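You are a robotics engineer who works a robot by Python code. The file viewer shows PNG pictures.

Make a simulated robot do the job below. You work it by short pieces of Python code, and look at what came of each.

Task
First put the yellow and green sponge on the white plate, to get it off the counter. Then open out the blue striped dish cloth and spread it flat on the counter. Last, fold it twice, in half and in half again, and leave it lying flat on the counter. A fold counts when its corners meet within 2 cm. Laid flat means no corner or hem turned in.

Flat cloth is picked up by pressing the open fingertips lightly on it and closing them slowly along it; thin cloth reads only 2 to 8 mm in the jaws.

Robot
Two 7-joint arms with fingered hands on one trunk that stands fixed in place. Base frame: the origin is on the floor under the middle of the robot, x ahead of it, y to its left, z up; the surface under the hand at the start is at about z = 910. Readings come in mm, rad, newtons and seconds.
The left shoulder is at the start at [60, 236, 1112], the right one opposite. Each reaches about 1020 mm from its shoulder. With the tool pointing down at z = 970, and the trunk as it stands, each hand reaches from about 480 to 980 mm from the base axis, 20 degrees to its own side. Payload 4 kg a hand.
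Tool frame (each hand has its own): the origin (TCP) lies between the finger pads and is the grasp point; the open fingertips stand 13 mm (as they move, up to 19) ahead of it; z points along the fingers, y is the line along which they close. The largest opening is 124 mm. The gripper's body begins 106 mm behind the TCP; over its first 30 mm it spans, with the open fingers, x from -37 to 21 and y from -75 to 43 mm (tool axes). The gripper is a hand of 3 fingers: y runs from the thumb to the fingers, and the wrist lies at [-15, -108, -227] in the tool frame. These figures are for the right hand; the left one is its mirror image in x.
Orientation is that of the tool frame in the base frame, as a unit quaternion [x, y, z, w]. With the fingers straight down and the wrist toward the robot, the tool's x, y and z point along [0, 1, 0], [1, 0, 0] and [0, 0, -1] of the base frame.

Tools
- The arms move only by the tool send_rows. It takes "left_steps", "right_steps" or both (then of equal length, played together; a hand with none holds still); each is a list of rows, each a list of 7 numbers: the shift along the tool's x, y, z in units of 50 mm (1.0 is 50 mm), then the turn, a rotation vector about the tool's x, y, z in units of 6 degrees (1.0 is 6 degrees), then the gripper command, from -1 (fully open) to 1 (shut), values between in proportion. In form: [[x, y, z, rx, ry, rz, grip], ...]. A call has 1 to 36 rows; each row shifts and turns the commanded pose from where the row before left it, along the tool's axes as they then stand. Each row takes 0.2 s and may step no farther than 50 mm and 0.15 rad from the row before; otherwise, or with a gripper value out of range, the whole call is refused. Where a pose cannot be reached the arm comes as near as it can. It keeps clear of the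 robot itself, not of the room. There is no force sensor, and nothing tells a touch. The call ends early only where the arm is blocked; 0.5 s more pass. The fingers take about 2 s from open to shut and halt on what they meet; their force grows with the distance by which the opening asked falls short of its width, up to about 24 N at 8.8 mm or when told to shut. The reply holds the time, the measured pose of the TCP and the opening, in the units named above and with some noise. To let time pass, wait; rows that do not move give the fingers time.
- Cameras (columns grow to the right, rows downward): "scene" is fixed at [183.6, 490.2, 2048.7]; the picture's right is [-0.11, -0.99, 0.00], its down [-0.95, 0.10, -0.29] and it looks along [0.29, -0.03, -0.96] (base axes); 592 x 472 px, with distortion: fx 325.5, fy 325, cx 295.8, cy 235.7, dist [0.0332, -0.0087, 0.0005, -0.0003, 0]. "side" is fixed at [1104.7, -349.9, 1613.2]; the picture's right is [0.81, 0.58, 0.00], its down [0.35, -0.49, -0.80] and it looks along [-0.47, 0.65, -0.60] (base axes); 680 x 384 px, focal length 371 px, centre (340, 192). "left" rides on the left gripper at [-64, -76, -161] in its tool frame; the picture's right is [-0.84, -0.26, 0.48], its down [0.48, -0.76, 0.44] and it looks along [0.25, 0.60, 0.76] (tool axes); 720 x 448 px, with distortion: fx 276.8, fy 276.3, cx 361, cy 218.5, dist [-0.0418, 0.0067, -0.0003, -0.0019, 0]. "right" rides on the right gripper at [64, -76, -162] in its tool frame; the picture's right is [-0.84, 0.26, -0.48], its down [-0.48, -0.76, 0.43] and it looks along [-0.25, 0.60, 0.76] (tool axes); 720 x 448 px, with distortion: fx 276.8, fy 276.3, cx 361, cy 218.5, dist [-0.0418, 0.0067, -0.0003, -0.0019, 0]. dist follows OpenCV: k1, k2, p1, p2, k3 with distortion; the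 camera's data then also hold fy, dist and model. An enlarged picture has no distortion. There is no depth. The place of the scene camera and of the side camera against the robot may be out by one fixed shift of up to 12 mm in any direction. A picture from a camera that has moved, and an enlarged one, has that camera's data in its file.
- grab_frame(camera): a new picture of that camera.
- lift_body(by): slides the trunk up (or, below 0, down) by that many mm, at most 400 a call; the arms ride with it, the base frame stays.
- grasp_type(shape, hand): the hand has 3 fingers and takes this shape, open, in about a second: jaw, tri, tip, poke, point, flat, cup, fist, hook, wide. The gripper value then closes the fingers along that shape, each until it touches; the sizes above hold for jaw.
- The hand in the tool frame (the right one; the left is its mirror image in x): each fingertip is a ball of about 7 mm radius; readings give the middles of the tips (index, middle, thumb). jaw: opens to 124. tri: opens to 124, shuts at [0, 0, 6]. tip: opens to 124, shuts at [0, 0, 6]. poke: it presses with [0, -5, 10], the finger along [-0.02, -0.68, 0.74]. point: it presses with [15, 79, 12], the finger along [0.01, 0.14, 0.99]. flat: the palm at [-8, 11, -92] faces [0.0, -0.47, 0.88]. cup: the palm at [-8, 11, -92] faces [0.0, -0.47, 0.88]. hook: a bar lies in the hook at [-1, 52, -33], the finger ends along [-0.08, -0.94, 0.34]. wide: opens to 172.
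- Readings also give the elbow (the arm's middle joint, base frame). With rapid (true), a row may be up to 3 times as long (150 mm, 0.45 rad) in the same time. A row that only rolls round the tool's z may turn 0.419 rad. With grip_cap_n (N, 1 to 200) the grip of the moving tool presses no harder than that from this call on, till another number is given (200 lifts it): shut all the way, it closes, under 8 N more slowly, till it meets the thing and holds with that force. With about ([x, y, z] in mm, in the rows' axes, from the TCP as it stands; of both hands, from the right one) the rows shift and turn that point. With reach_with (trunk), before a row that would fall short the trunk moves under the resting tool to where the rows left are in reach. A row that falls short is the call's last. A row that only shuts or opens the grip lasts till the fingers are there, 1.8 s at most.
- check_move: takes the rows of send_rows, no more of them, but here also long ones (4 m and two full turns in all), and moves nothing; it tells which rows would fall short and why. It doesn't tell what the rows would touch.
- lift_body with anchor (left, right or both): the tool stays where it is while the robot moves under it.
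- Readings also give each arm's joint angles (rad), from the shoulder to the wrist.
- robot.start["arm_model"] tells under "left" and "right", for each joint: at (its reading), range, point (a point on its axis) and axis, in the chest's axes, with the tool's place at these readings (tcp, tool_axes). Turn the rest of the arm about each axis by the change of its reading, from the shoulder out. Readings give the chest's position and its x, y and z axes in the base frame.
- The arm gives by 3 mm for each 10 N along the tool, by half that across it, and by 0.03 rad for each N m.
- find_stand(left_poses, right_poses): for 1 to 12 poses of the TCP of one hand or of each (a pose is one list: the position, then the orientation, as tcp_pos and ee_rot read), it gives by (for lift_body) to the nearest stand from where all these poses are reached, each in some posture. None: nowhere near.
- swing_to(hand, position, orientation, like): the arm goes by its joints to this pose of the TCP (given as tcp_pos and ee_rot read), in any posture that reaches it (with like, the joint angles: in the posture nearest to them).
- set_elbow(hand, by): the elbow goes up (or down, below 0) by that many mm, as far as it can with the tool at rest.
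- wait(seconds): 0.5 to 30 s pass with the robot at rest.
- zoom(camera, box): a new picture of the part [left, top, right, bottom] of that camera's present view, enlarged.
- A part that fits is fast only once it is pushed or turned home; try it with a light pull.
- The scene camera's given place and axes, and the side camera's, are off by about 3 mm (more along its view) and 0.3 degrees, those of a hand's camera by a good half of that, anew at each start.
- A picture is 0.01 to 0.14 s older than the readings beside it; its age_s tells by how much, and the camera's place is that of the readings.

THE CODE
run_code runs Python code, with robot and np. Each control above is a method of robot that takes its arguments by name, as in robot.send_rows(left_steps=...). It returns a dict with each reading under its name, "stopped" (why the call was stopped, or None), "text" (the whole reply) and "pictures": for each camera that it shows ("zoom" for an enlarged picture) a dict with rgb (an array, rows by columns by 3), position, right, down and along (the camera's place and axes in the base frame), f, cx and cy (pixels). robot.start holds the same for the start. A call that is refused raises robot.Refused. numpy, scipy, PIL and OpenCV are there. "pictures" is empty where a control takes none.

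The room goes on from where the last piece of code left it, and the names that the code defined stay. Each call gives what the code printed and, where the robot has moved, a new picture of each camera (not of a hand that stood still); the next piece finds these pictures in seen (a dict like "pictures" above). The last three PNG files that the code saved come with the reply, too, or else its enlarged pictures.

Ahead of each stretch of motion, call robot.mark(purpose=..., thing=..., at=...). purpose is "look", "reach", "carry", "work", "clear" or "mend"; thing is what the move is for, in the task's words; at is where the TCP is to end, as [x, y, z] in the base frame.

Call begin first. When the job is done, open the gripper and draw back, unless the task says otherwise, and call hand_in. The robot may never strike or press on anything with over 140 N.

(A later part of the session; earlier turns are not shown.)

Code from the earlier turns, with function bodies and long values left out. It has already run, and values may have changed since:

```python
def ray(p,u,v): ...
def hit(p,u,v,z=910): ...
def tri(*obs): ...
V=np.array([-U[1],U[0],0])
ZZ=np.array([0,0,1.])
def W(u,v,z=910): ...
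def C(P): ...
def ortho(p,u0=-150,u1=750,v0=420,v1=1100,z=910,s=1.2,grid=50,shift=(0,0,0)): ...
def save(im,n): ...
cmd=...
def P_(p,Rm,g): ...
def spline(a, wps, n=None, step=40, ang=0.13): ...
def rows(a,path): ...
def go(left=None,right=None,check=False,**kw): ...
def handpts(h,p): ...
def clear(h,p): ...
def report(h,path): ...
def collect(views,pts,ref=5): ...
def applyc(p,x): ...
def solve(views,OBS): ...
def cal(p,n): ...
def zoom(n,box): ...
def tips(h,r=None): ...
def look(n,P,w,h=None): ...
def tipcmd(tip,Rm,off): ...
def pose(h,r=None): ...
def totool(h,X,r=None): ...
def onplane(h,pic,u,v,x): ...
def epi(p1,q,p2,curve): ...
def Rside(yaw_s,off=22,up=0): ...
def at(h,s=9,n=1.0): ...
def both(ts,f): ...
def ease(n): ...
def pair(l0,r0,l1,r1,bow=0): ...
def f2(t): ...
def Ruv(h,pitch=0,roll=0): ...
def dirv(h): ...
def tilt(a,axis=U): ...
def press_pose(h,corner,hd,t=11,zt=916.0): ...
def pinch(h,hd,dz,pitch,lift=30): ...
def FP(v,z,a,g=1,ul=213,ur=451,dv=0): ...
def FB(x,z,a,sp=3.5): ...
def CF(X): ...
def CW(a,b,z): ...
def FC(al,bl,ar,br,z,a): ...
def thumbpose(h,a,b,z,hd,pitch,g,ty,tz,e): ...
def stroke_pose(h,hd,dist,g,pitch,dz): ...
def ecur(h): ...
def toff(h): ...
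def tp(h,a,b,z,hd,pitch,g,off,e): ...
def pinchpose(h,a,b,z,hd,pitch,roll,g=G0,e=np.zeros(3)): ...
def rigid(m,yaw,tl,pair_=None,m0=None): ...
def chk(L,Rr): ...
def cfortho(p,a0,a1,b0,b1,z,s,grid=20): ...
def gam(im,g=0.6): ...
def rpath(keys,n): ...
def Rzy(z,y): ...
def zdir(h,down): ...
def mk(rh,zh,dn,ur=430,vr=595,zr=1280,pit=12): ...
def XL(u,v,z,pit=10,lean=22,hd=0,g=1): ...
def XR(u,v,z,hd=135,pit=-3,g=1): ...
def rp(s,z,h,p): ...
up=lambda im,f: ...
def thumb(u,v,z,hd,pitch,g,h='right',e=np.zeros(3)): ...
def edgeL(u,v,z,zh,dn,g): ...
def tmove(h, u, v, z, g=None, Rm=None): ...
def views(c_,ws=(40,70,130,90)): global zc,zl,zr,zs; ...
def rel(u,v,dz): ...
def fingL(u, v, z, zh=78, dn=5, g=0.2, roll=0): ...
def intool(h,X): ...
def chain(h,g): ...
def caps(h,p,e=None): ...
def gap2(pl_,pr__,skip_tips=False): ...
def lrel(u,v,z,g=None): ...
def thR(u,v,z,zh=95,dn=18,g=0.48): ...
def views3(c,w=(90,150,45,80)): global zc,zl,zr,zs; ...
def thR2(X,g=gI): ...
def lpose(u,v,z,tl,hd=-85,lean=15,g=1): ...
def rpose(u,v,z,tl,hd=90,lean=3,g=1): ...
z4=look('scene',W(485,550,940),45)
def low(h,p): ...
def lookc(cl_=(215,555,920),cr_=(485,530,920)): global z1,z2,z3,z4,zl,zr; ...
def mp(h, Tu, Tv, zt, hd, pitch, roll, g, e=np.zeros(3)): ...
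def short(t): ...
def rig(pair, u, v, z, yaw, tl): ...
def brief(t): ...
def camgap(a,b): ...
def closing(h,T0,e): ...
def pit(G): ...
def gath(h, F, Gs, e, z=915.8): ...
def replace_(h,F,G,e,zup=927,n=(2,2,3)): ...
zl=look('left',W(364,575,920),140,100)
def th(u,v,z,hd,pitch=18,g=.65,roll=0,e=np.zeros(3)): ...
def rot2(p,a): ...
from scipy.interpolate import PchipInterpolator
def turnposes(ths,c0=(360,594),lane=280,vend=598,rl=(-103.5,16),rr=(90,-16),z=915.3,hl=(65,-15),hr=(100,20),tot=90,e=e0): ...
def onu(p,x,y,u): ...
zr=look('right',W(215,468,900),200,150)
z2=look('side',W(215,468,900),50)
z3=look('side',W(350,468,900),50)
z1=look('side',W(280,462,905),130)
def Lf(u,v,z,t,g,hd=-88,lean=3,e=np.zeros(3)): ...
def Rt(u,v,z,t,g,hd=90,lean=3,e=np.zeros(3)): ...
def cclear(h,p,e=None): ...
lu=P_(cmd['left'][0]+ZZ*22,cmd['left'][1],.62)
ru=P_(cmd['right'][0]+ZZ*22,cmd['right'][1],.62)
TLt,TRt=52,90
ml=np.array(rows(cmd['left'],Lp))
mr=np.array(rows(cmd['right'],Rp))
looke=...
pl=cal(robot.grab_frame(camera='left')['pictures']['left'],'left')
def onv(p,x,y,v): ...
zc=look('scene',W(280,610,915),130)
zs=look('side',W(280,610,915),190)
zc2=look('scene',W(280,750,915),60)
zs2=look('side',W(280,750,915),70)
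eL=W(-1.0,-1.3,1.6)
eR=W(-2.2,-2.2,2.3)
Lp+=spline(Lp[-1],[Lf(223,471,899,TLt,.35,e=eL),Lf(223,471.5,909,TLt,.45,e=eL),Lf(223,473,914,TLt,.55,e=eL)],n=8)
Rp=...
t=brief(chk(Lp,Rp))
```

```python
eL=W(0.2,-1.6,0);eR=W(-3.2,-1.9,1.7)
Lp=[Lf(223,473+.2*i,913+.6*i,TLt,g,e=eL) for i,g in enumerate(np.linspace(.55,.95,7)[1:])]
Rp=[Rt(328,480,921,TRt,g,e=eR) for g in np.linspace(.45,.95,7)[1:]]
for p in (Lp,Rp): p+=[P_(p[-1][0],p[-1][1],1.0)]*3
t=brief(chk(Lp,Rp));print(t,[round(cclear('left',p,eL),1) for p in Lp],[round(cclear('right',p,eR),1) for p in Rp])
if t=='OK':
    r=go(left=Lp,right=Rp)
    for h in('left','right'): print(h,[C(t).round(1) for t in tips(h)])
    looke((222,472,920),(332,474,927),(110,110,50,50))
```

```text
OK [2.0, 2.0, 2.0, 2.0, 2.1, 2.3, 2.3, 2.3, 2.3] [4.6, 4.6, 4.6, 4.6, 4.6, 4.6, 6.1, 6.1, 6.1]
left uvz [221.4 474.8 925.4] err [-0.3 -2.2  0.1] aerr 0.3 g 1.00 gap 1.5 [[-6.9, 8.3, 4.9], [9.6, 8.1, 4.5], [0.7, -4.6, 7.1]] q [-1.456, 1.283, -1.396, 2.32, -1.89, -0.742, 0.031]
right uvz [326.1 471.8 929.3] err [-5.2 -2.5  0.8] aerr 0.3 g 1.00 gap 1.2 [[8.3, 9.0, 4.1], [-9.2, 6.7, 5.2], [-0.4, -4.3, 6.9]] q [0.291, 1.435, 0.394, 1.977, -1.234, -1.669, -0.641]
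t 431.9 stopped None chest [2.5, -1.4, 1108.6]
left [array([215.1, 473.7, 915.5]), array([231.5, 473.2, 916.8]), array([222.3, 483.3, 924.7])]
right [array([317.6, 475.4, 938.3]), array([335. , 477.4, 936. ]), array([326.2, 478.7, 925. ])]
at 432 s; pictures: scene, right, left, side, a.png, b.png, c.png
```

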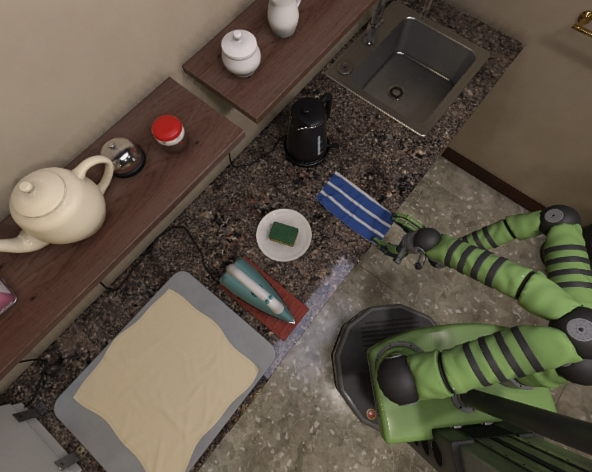

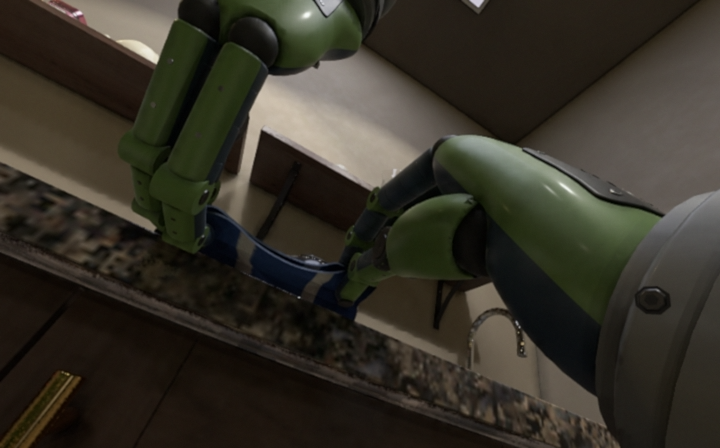

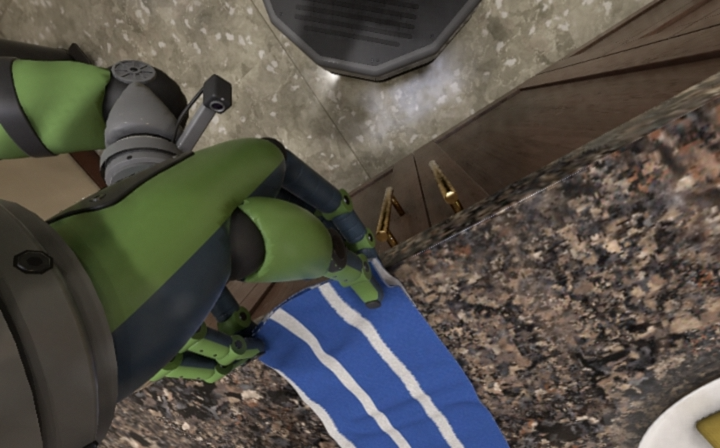

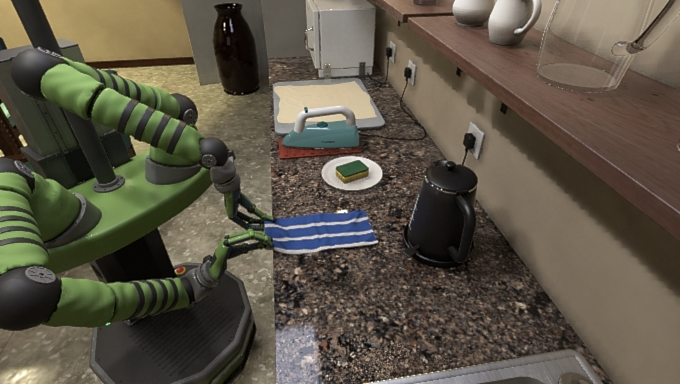

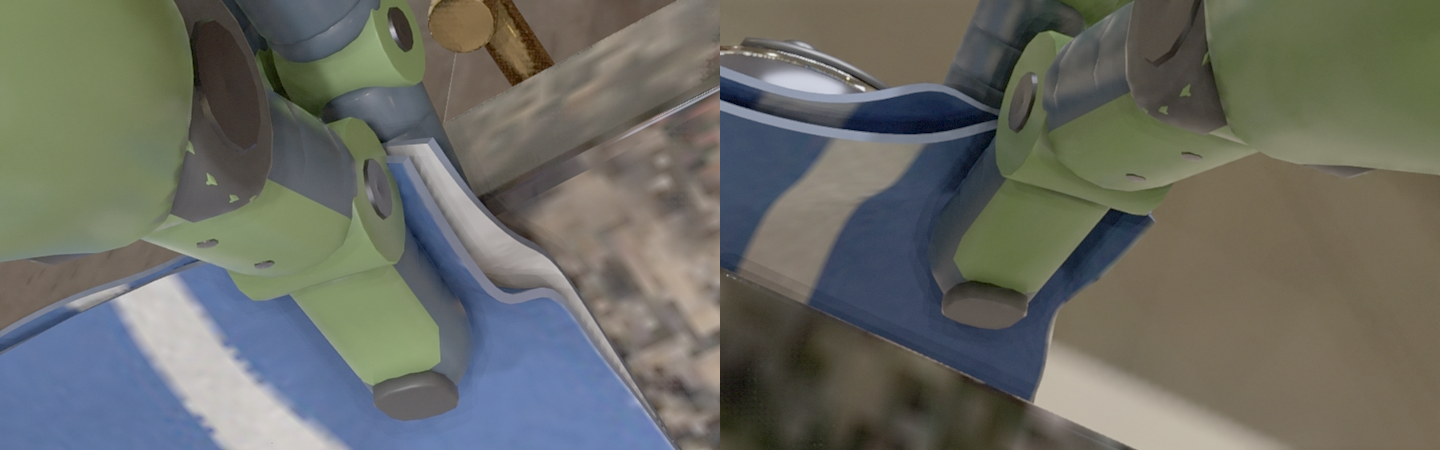

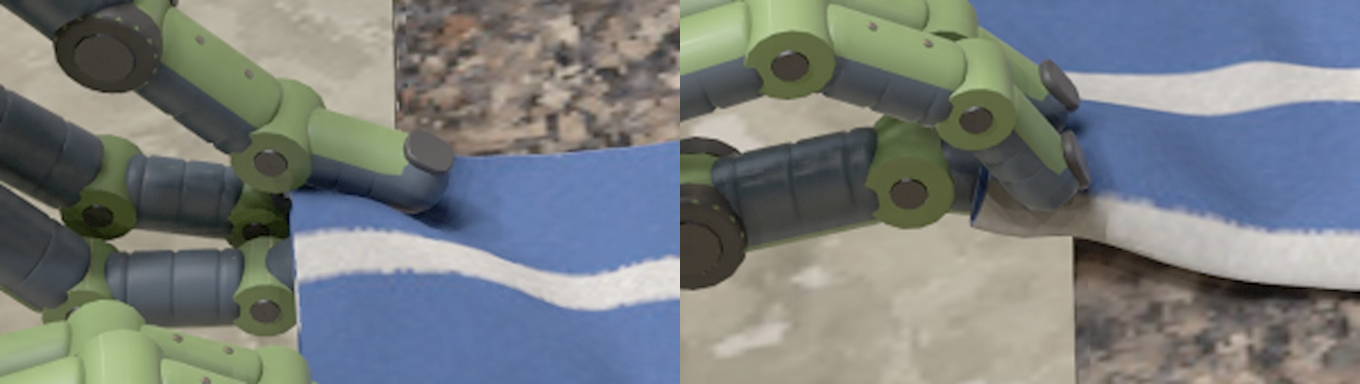

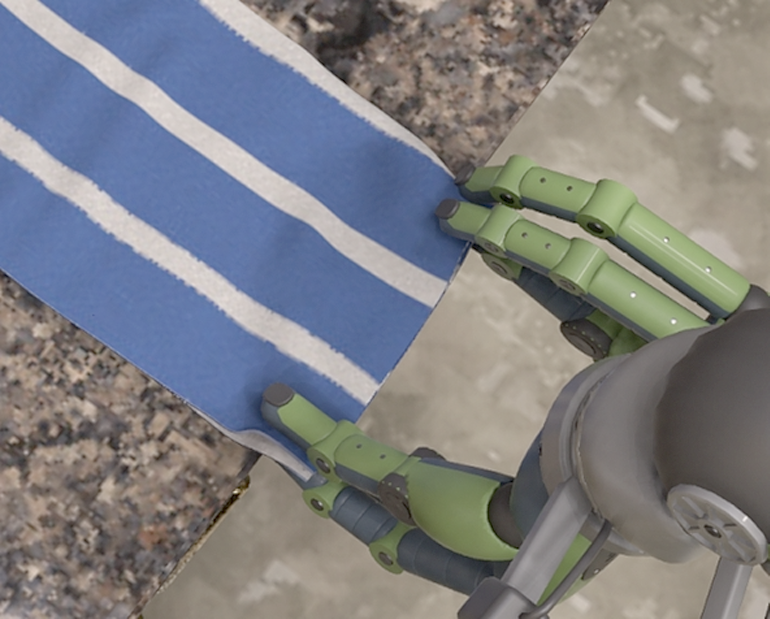

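```python
PO=np.array([0,1.3,5.9])
def LP_(u,v,z,t,g=1,hd=-88,lean=3,e=np.zeros(3)):
    Rm=lpose(0,0,0,t,hd,lean)[1];return P_(W(u,v,z)-Rm@PO-e,Rm,g)
def RP_(u,v,z,t,g=1,hd=90,lean=3,e=np.zeros(3)):
    Rm=rpose(0,0,0,t,hd,lean)[1];return P_(W(u,v,z)-Rm@PO-e,Rm,g)
eL=W(0,-1.8,1);eR=W(-3.8,-2.3,1.8)
def kpath(fn,K,n,e,**kw):
    K=np.array(K,float);return K
KL=np.array([(223,478.5,920.5,52),(223,453,953,42),(223,430,990,28),(224,470,1024,12),(226,522,1035,-4)],float)
KR=np.array([(327.5,477.7,930,90),(328,454,956,68),(329,432,990,44),(330,473,1024,21),(332,526,1035,5)],float)
S=np.array([0,1,2,3.1,4.1]);s=ease(22)*S[-1]
Lp=[LP_(*q,e=eL) for q in PchipInterpolator(S,KL)(s)];Rp=[RP_(*q,e=eR) for q in PchipInterpolator(S,KR)(s)]
fin=([LP_(228,600,1000,-20,e=eL),LP_(230,652,932,-30,e=eL)],[RP_(334,604,1000,-8,e=eR),RP_(336,660,932,-18,e=eR)])
t=brief(chk(Lp+fin[0],Rp+fin[1]));print(t,[round(camgap(a,b)) for a,b in zip(Lp,Rp)],min(gap2(a,b) for a,b in zip(Lp,Rp)))
mr=np.array(rows(cmd['right'],Rp));print(np.linalg.norm(mr[:,3:6],axis=1).max())
if t=='OK':
    robot.mark(purpose='work',thing='dish cloth',at=Rp[-1][0].tolist())
    r=go(left=Lp,right=Rp)
    for h in('left','right'): print(h,[C(t).round(1) for t in tips(h)])
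    zc=look('scene',W(280,590,940),130);zs=look('side',W(280,580,960),170)
    pl=cal(robot.grab_frame(camera='left')['pictures']['left'],'left');pr=cal(robot.grab_frame(camera='right')['pictures']['right'],'right')
    save(gam(up(zc['rgb'],1.5),.6),'a.png');save(gam(up(zs['rgb'],1.6),.6),'b.png');save(gam(np.vstack([pl['rgb'],pr['rgb']]),.6),'c.png')
```

```text
left r24 joint 5, 11.0 mm and 0.017 [51, 51, 50, 50, 50, 50, 49, 50, 48, 47, 47, 46, 45, 45, 44, 44, 44, 44, 43, 43, 43, 43] 58.248278095776385
0.9107379917799298
at 432 s; pictures: scene, side
```

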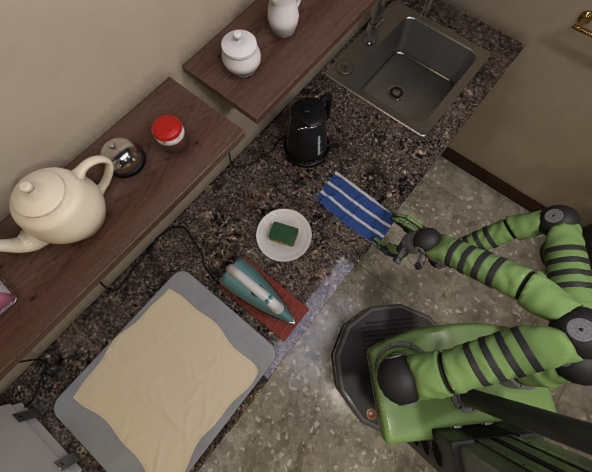

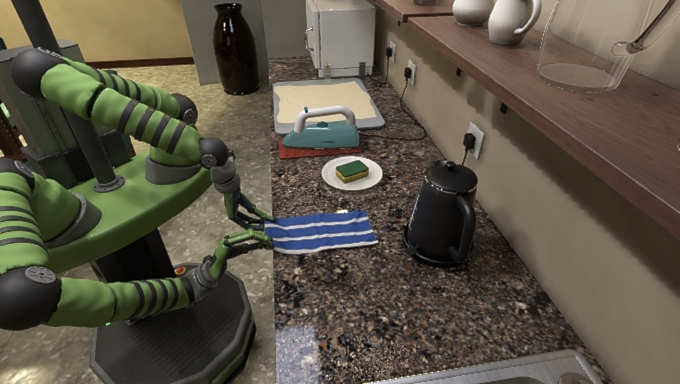

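```python
for hd,ln,tl in[(-88,3,-24),(-88,10,-30),(-88,18,-30),(-88,18,-38),(-78,3,-30),(-78,10,-36),(-70,10,-40),(-98,10,-30)]:
    f=[LP_(228,600,1000,-20,hd=(hd-88)/2,lean=ln,e=eL),LP_(230,652,932,tl,hd=hd,lean=ln,e=eL)]
    print(hd,ln,tl,brief(chk(Lp+f,Rp+fin[1])))
```

```text
-88 3 -24 OK
-88 10 -30 OK
-88 18 -30 OK
-88 18 -38 OK
-78 3 -30 OK
-78 10 -36 OK
-70 10 -40 OK
-98 10 -30 left r24 joint 5, 7.0 mm and 0.017
at 432 s; pictures: scene, side
```

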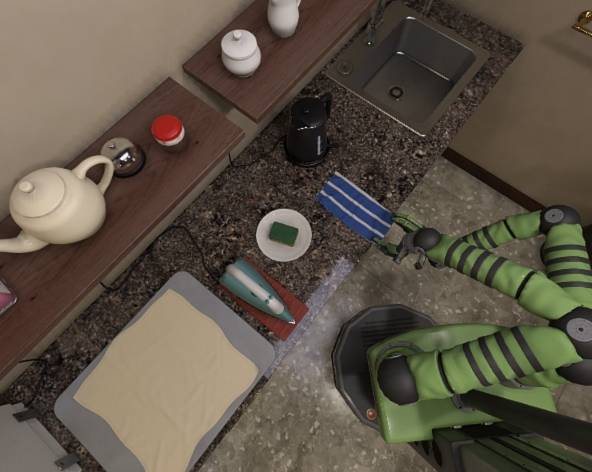

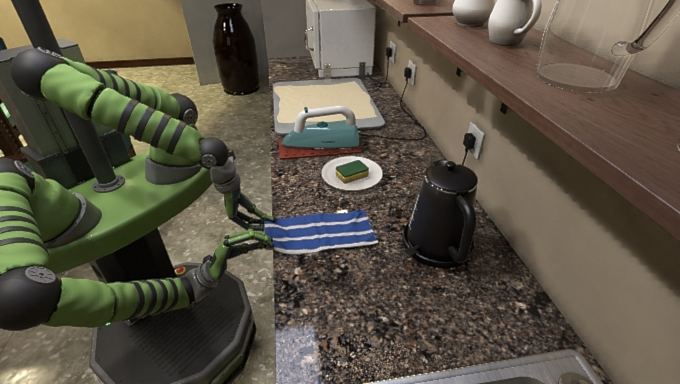

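```python
robot.mark(purpose='work',thing='dish cloth',at=Rp[-1][0].tolist())
r=go(left=Lp,right=Rp)
for h in('left','right'): print(h,[C(t).round(1) for t in tips(h)])
def lookf(c=(280,590,945)):
    global zc,zs,pl,pr
    zc=look('scene',W(*c),130);zs=look('side',W(*c),170)
    pl=cal(robot.grab_frame(camera='left')['pictures']['left'],'left');pr=cal(robot.grab_frame(camera='right')['pictures']['right'],'right')
    save(gam(up(zc['rgb'],1.5),.6),'a.png');save(gam(up(zs['rgb'],1.6),.6),'b.png');save(gam(np.vstack([pl['rgb'],pr['rgb']]),.6),'c.png')
lookf()
```

```text
left uvz [ 225.6  523.4 1039.8] err [-0.  -2.1  0. ] aerr 0.3 g 1.00 gap 1.0 [[-6.9, 8.3, 4.9], [9.6, 8.1, 4.5], [0.7, -4.6, 7.1]] q [-0.803, 0.942, -1.335, 1.656, -2.309, -1.808, 0.176]
right uvz [ 333.7  523.5 1041.4] err [-2.4 -3.   2.4] aerr 0.2 g 1.00 gap 0.3 [[8.3, 9.0, 4.1], [-9.2, 6.7, 5.2], [-0.4, -4.3, 6.9]] q [-0.726, 0.663, -0.234, 1.735, 0.337, 0.248, -0.581]
t 437.7 stopped None chest [3.0, -0.6, 1110.8]
left [array([ 219.3,  514.5, 1035.1]), array([ 235.7,  515.4, 1036.4]), array([ 226.6,  527.5, 1032.5])]
right [array([ 325.2,  532.8, 1038.6]), array([ 342.6,  530.7, 1036.3]), array([ 333.8,  519.9, 1034.1])]
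at 438 s; pictures: scene, right, left, side, a.png, b.png, c.png
```

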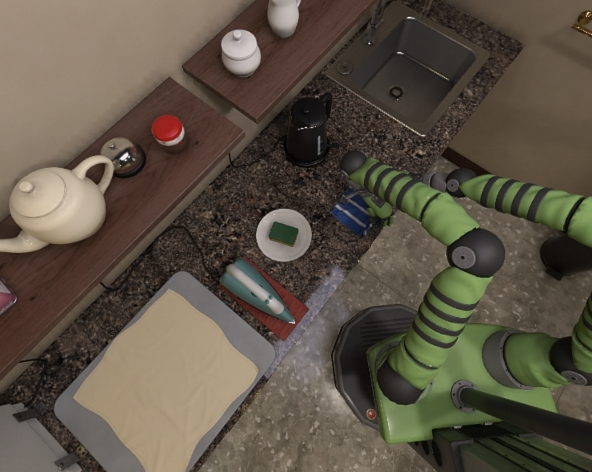

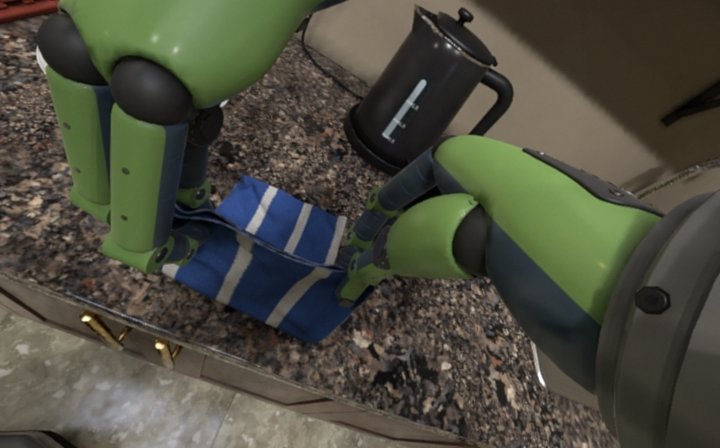

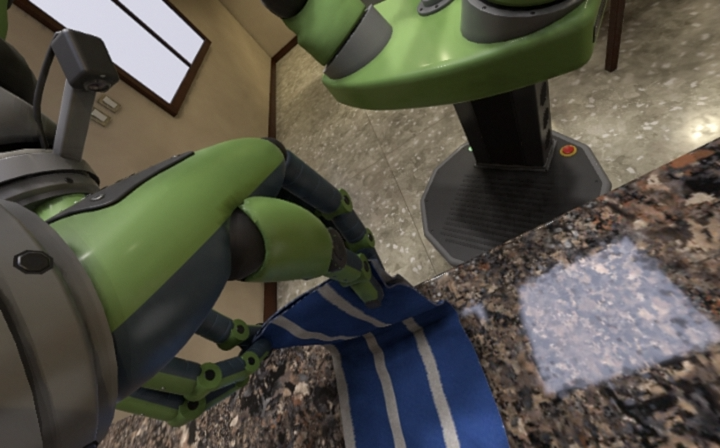

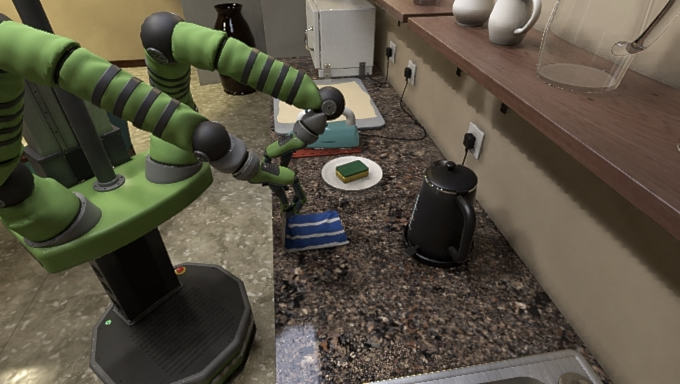

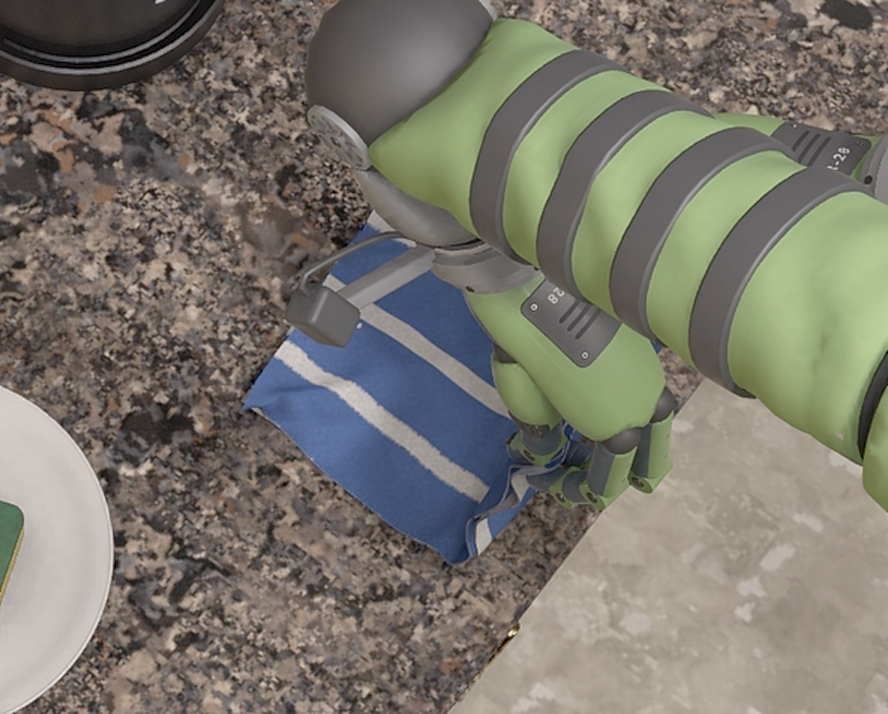

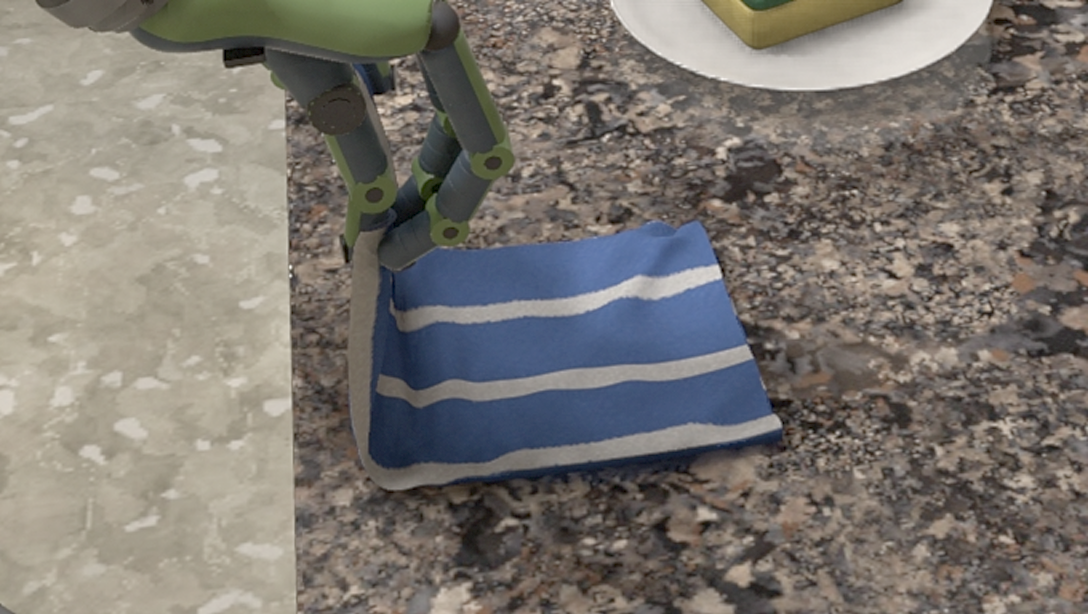

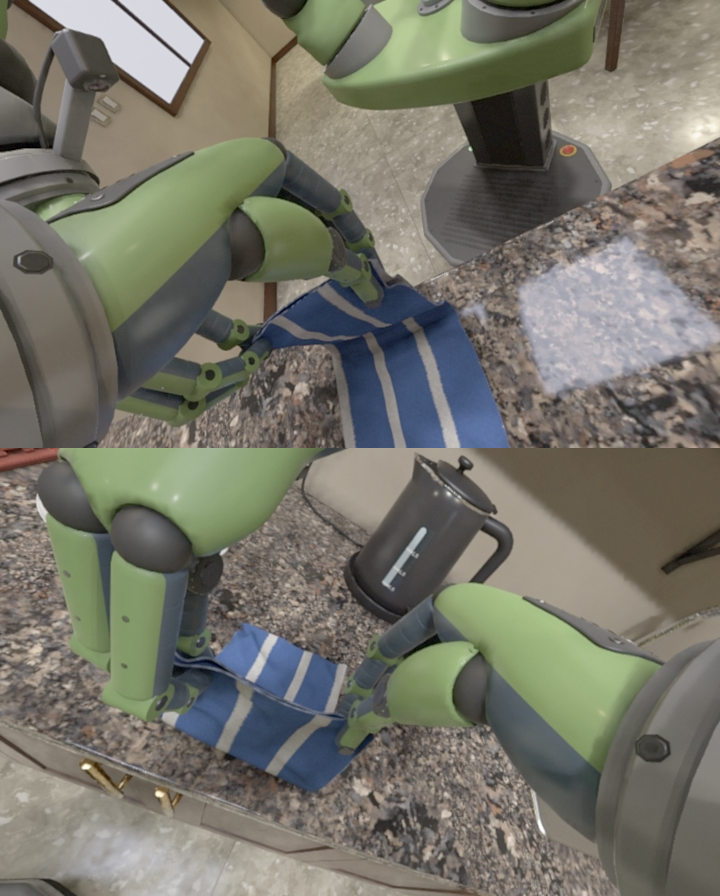

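```python
zr=look('right',W(280,665,915),130,95)
z3=look('scene',W(215,660,915),30)
zl2=look('left',pose('left')[0],90,70);zr2=look('right',pose('right')[0],90,70)
for nm,obs in dict(TL=[(zc,241/1.5,411/1.5),(pr,245,176)],FL=[(zs,779/1.6,418/1.6),(pr,347,217)]).items():
    X,e=tri(*obs);print(nm,C(X),e)
print('FL low',C(hit(zs,782/1.6,439/1.6,912)),'bend L',C(hit(zc,452/1.5,564/1.5,914)),'bend R',C(hit(zs,385/1.6,489/1.6,914)))
save(gam(np.hstack([ortho(zc,170,390,480,700,915,3,25),ortho(zs,170,390,480,700,915,3,25)]),.6),'a.png')
save(gam(np.hstack([zr['rgb'][:450],z3['rgb'][:450]]),.6),'b.png')
save(gam(np.hstack([zl2['rgb'],zr2['rgb']]),.55),'c.png')
```

```text
TL [200.  665.1 915.3] [2.7, 2.7]
FL [339.1 679.1 924.7] [0.7, 0.7]
FL low [337.9 681.2 912. ] bend L [200.2 524.2 914. ] bend R [343.  518.5 914. ]
at 438 s; pictures: a.png, b.png, c.png
```

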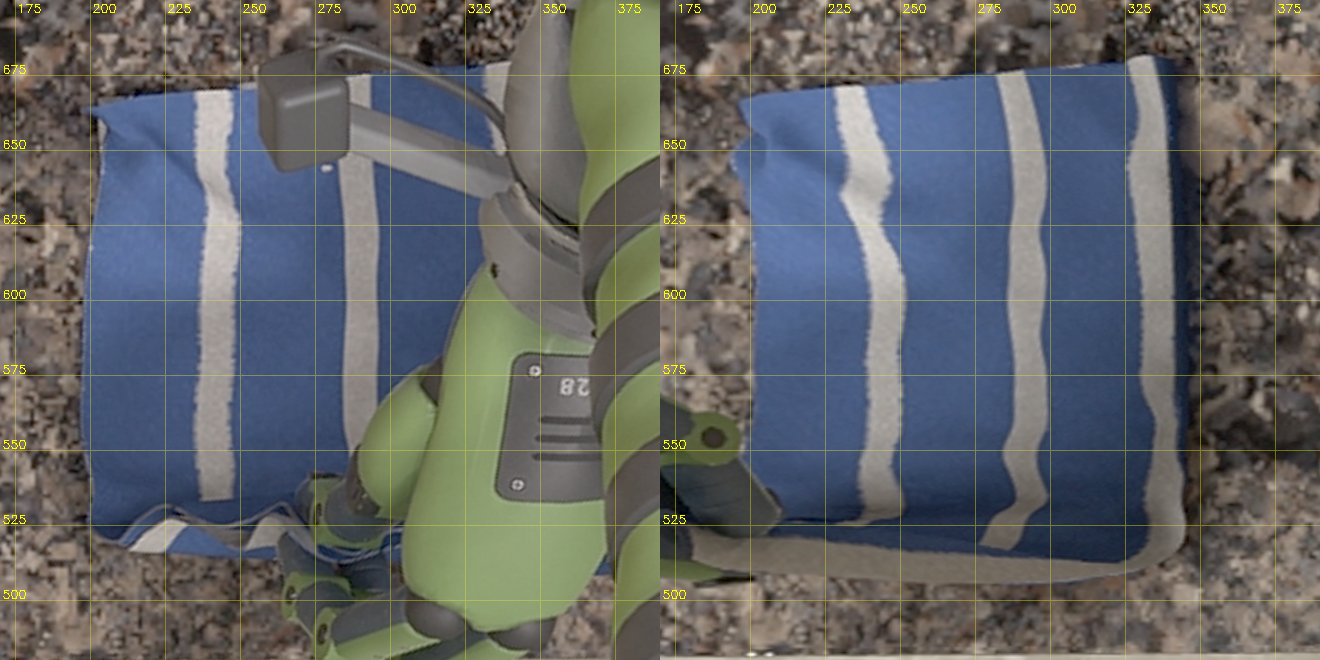

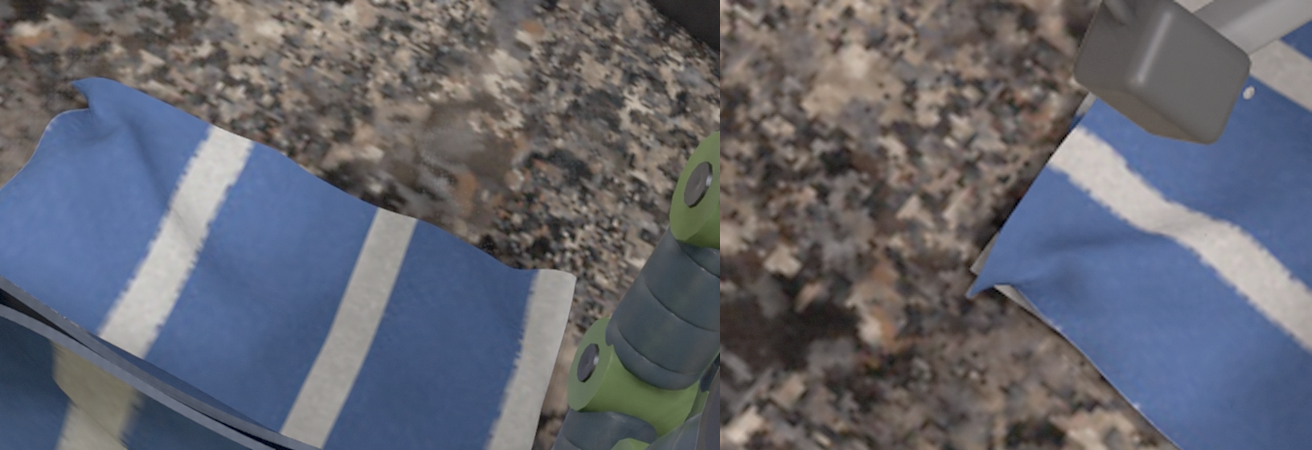

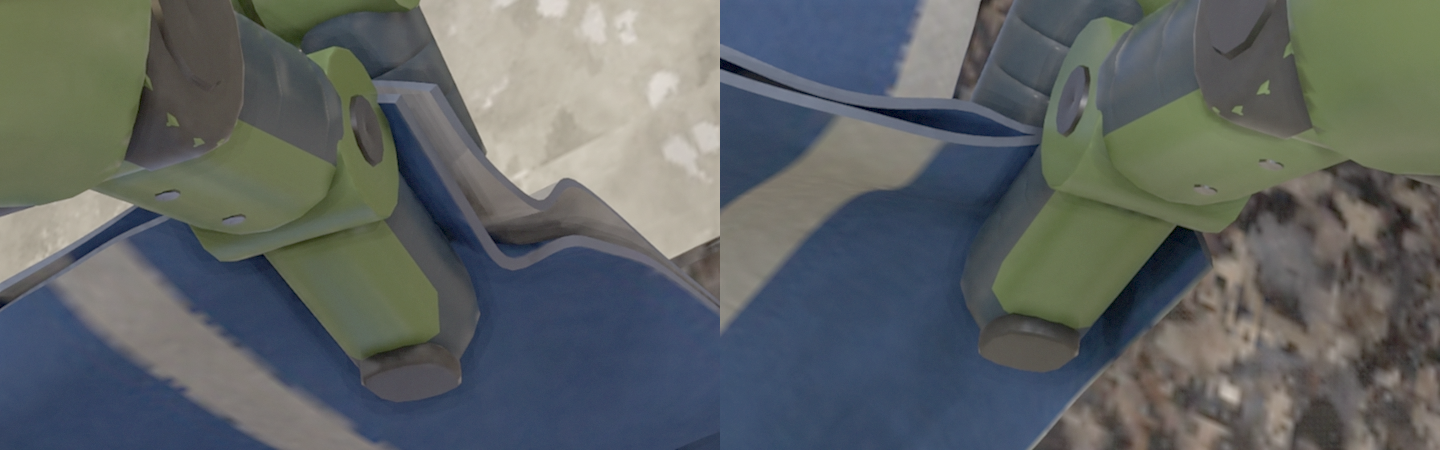

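```python
eL=W(0,-2.0,0.5);eR=W(-2.6,-2.8,2.4)
KL=np.array([(225.8,522,1034.5,-4,-88,3),(222,590,1006,-20,-85,7),(219,631,964,-31,-81,10)],float)
KR=np.array([(333,525.5,1035.5,5,90,3),(328,600,1006,-8,91,2),(325,643,965,-16,92,1)],float)
S=np.array([0,1.25,2.25]);s=ease(14)*S[-1]
Lp=[LP_(*q[:4],hd=q[4],lean=q[5],e=eL) for q in PchipInterpolator(S,KL)(s)];Rp=[RP_(*q[:4],hd=q[4],lean=q[5],e=eR) for q in PchipInterpolator(S,KR)(s)]
fl=[LP_(217.5,647,932,-36,hd=-80,lean=10,e=eL)];fr=[RP_(323.5,661,936,-18,hd=92,lean=1,e=eR)]
t=brief(chk(Lp,Rp));print(t,brief(chk(Lp+fl,Rp+fr)),[round(camgap(a,b)) for a,b in zip(Lp+fl,Rp+fr)],min(gap2(a,b) for a,b in zip(Lp+fl,Rp+fr)))
report('left',Lp+fl);report('right',Rp+fr)
for tl in(-22,-26,-30): print(tl,brief(chk(Lp+fl,Rp+[RP_(323.5,661,936,tl,hd=92,lean=1,e=eR)])))
```

```text
OK OK [44, 45, 45, 46, 47, 48, 49, 50, 51, 52, 53, 54, 55, 56, 56] 64.45980651005921
left 15 rows; wrist max 731 {'kettle': 57, 'handle': 227, 'switch': 183, 'shelf': 152}
right 15 rows; wrist max 772 {'kettle': 87, 'handle': 185, 'switch': 104, 'shelf': 239}
-22 right r15 the arm  11.0 mm and 0.035
-26 right r15 the arm  18.0 mm and 0.087
-30 right r15 the arm  22.0 mm and 0.157
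at 438 s; pictures: scene, side
```

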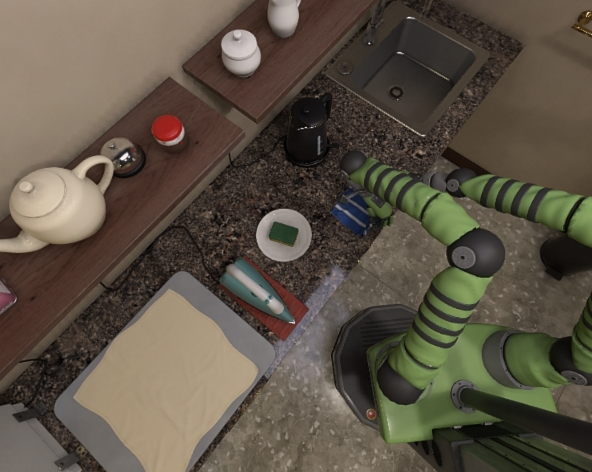

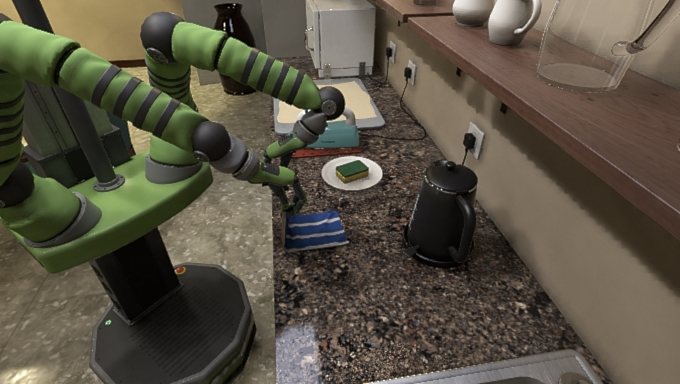

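```python
robot.mark(purpose='work',thing='dish cloth',at=fr[-1][0].tolist())
r=go(left=Lp,right=Rp)
for h in('left','right'): print(h,[C(t).round(1) for t in tips(h)])
lookf((280,610,930))
```

```text
left uvz [216.5 636.9 970.5] err [-1.3 -0.2  2.7] aerr 0.2 g 1.00 gap 0.0 [[-8.5, 8.3, 5.7], [9.6, 8.1, 4.5], [0.2, -4.3, 7.2]] q [0.11, 0.976, -0.424, 1.079, -2.414, -2.009, 0.557]
right uvz [322.8 644.3 970.6] err [-5.  -1.9  2. ] aerr 0.3 g 1.00 gap 0.0 [[8.3, 9.0, 4.1], [-9.2, 6.7, 5.2], [-0.4, -4.3, 6.9]] q [-0.768, 1.288, -0.456, 0.764, 0.291, 0.981, -0.323]
t 441.0 stopped None chest [2.6, 2.2, 1111.1]
left [array([210.4, 625.2, 969.5]), array([227.8, 630. , 971.6]), array([217.3, 636.9, 962.1])]
right [array([314.1, 651.5, 964.4]), array([331.7, 649.5, 963.5]), array([323.2, 638.2, 965.2])]
at 441 s; pictures: scene, right, left, side, a.png, b.png, c.png
```

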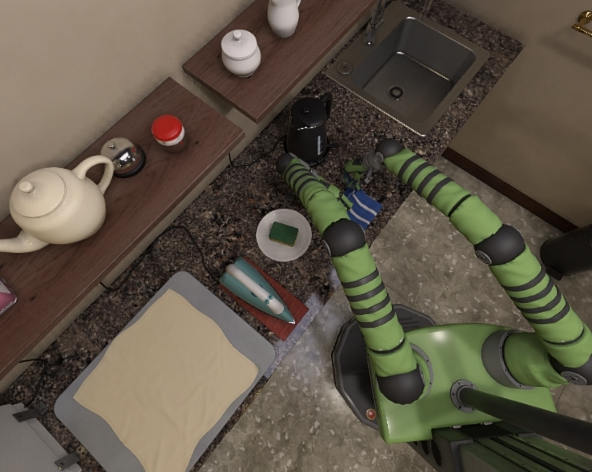

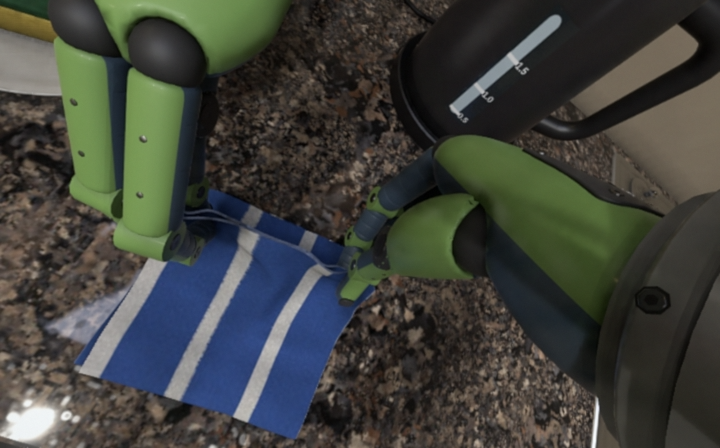

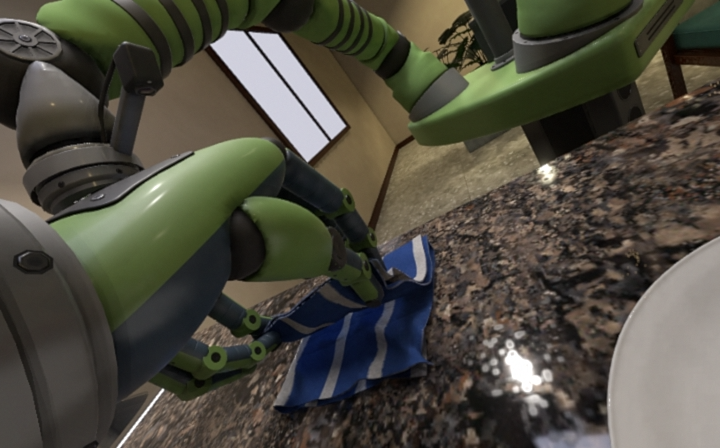

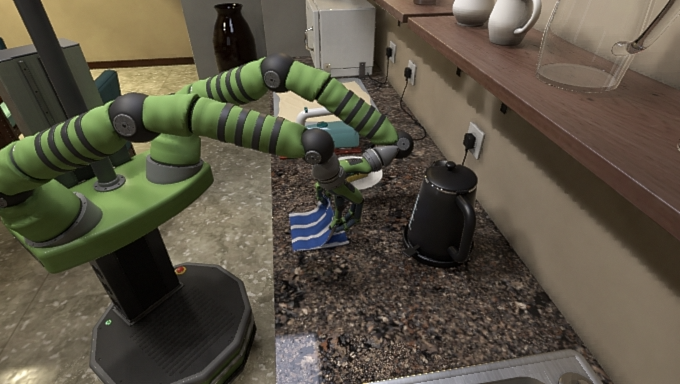

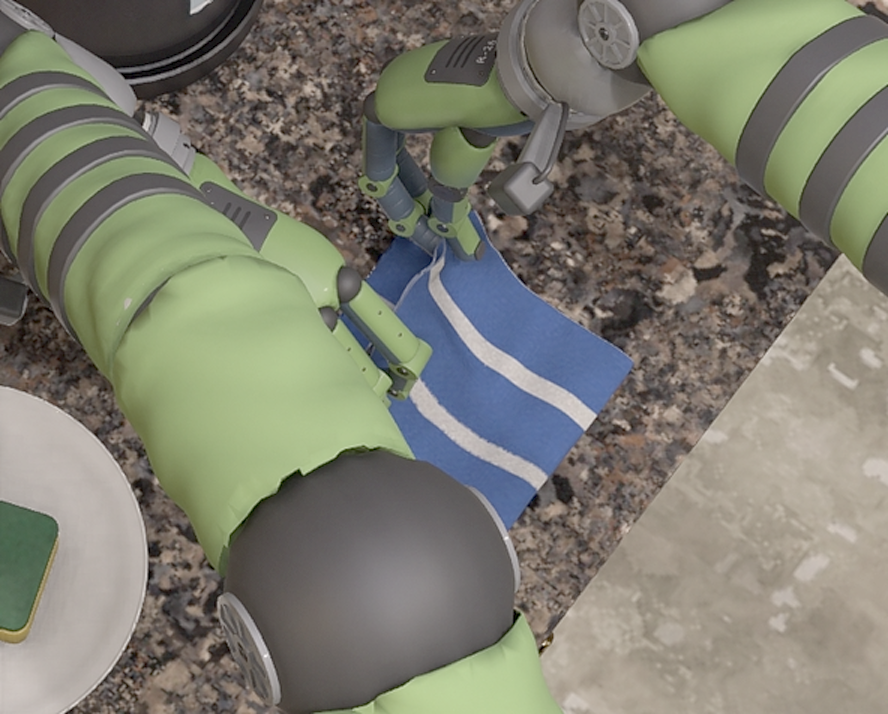

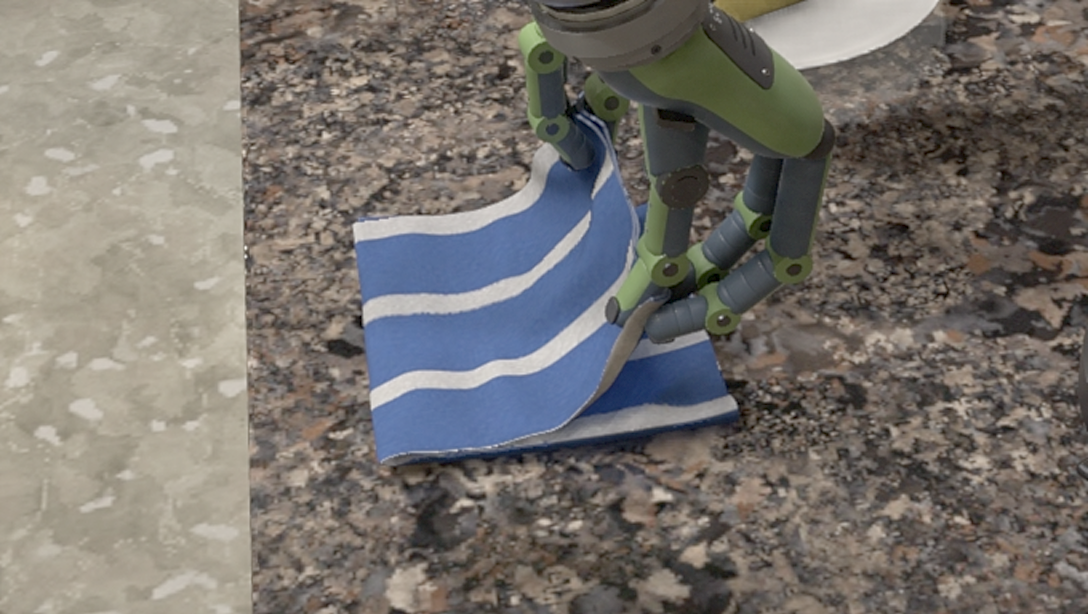

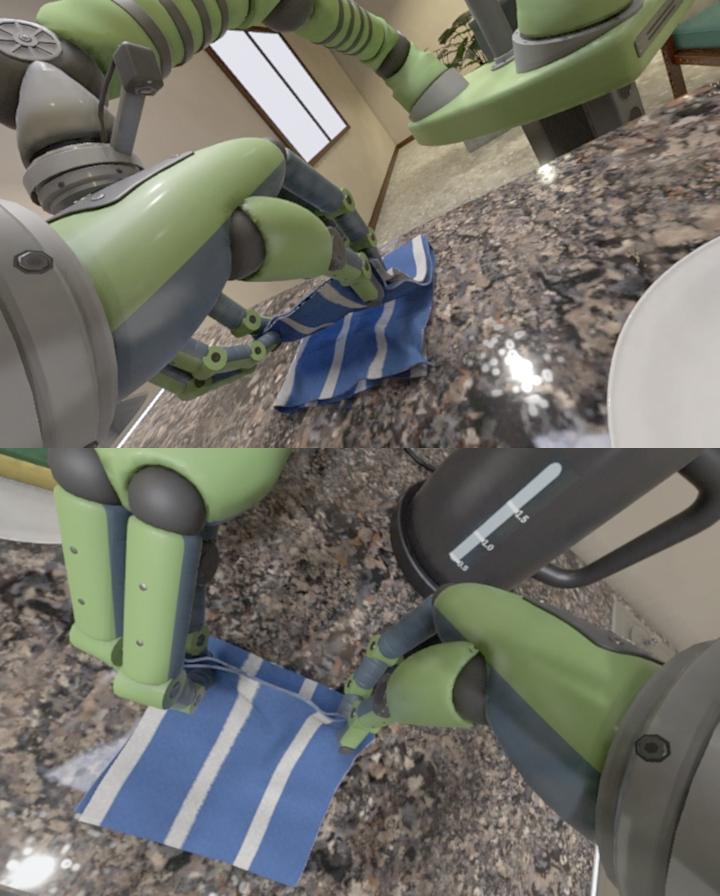

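```python
for nm,obs in dict(foldL=[(pr,77,371),(zs,353/1.6,224/1.6),(pl,421,236)],foldR=[(pr,297,439),(zs,380/1.6,462/1.6),(zc,633/1.5,364/1.5)],FL=[(pl,274,407),(zs,737/1.6,400/1.6)]).items():
    X,e=tri(*obs);print(nm,C(X),e)
print('TL',C(hit(pl,432,363,916)),'BL',C(hit(pl,428,377,912)),'FLlow',C(hit(zs,738/1.6,417/1.6,912)))
zl=look('left',W(250,650,930),230,170)
save(gam(up(zl['rgb'],1.5),.55),'a.png')
save(gam(np.hstack([ortho(pr,170,390,490,710,917,3,25),ortho(zs,170,390,490,710,917,3,25)]),.6),'b.png')
```

```text
foldL [205.  531.  926.6] [3.0, 0.4, 2.7]
foldR [346.4 533.6 919.2] [0.6, 1.1, 1.2]
FL [338.1 681.  923.5] [0.0, 0.0]
TL [199.6 664.7 916. ] BL [204.6 670.6 912. ] FLlow [336.4 681.8 912. ]
at 441 s; pictures: a.png, b.png
```

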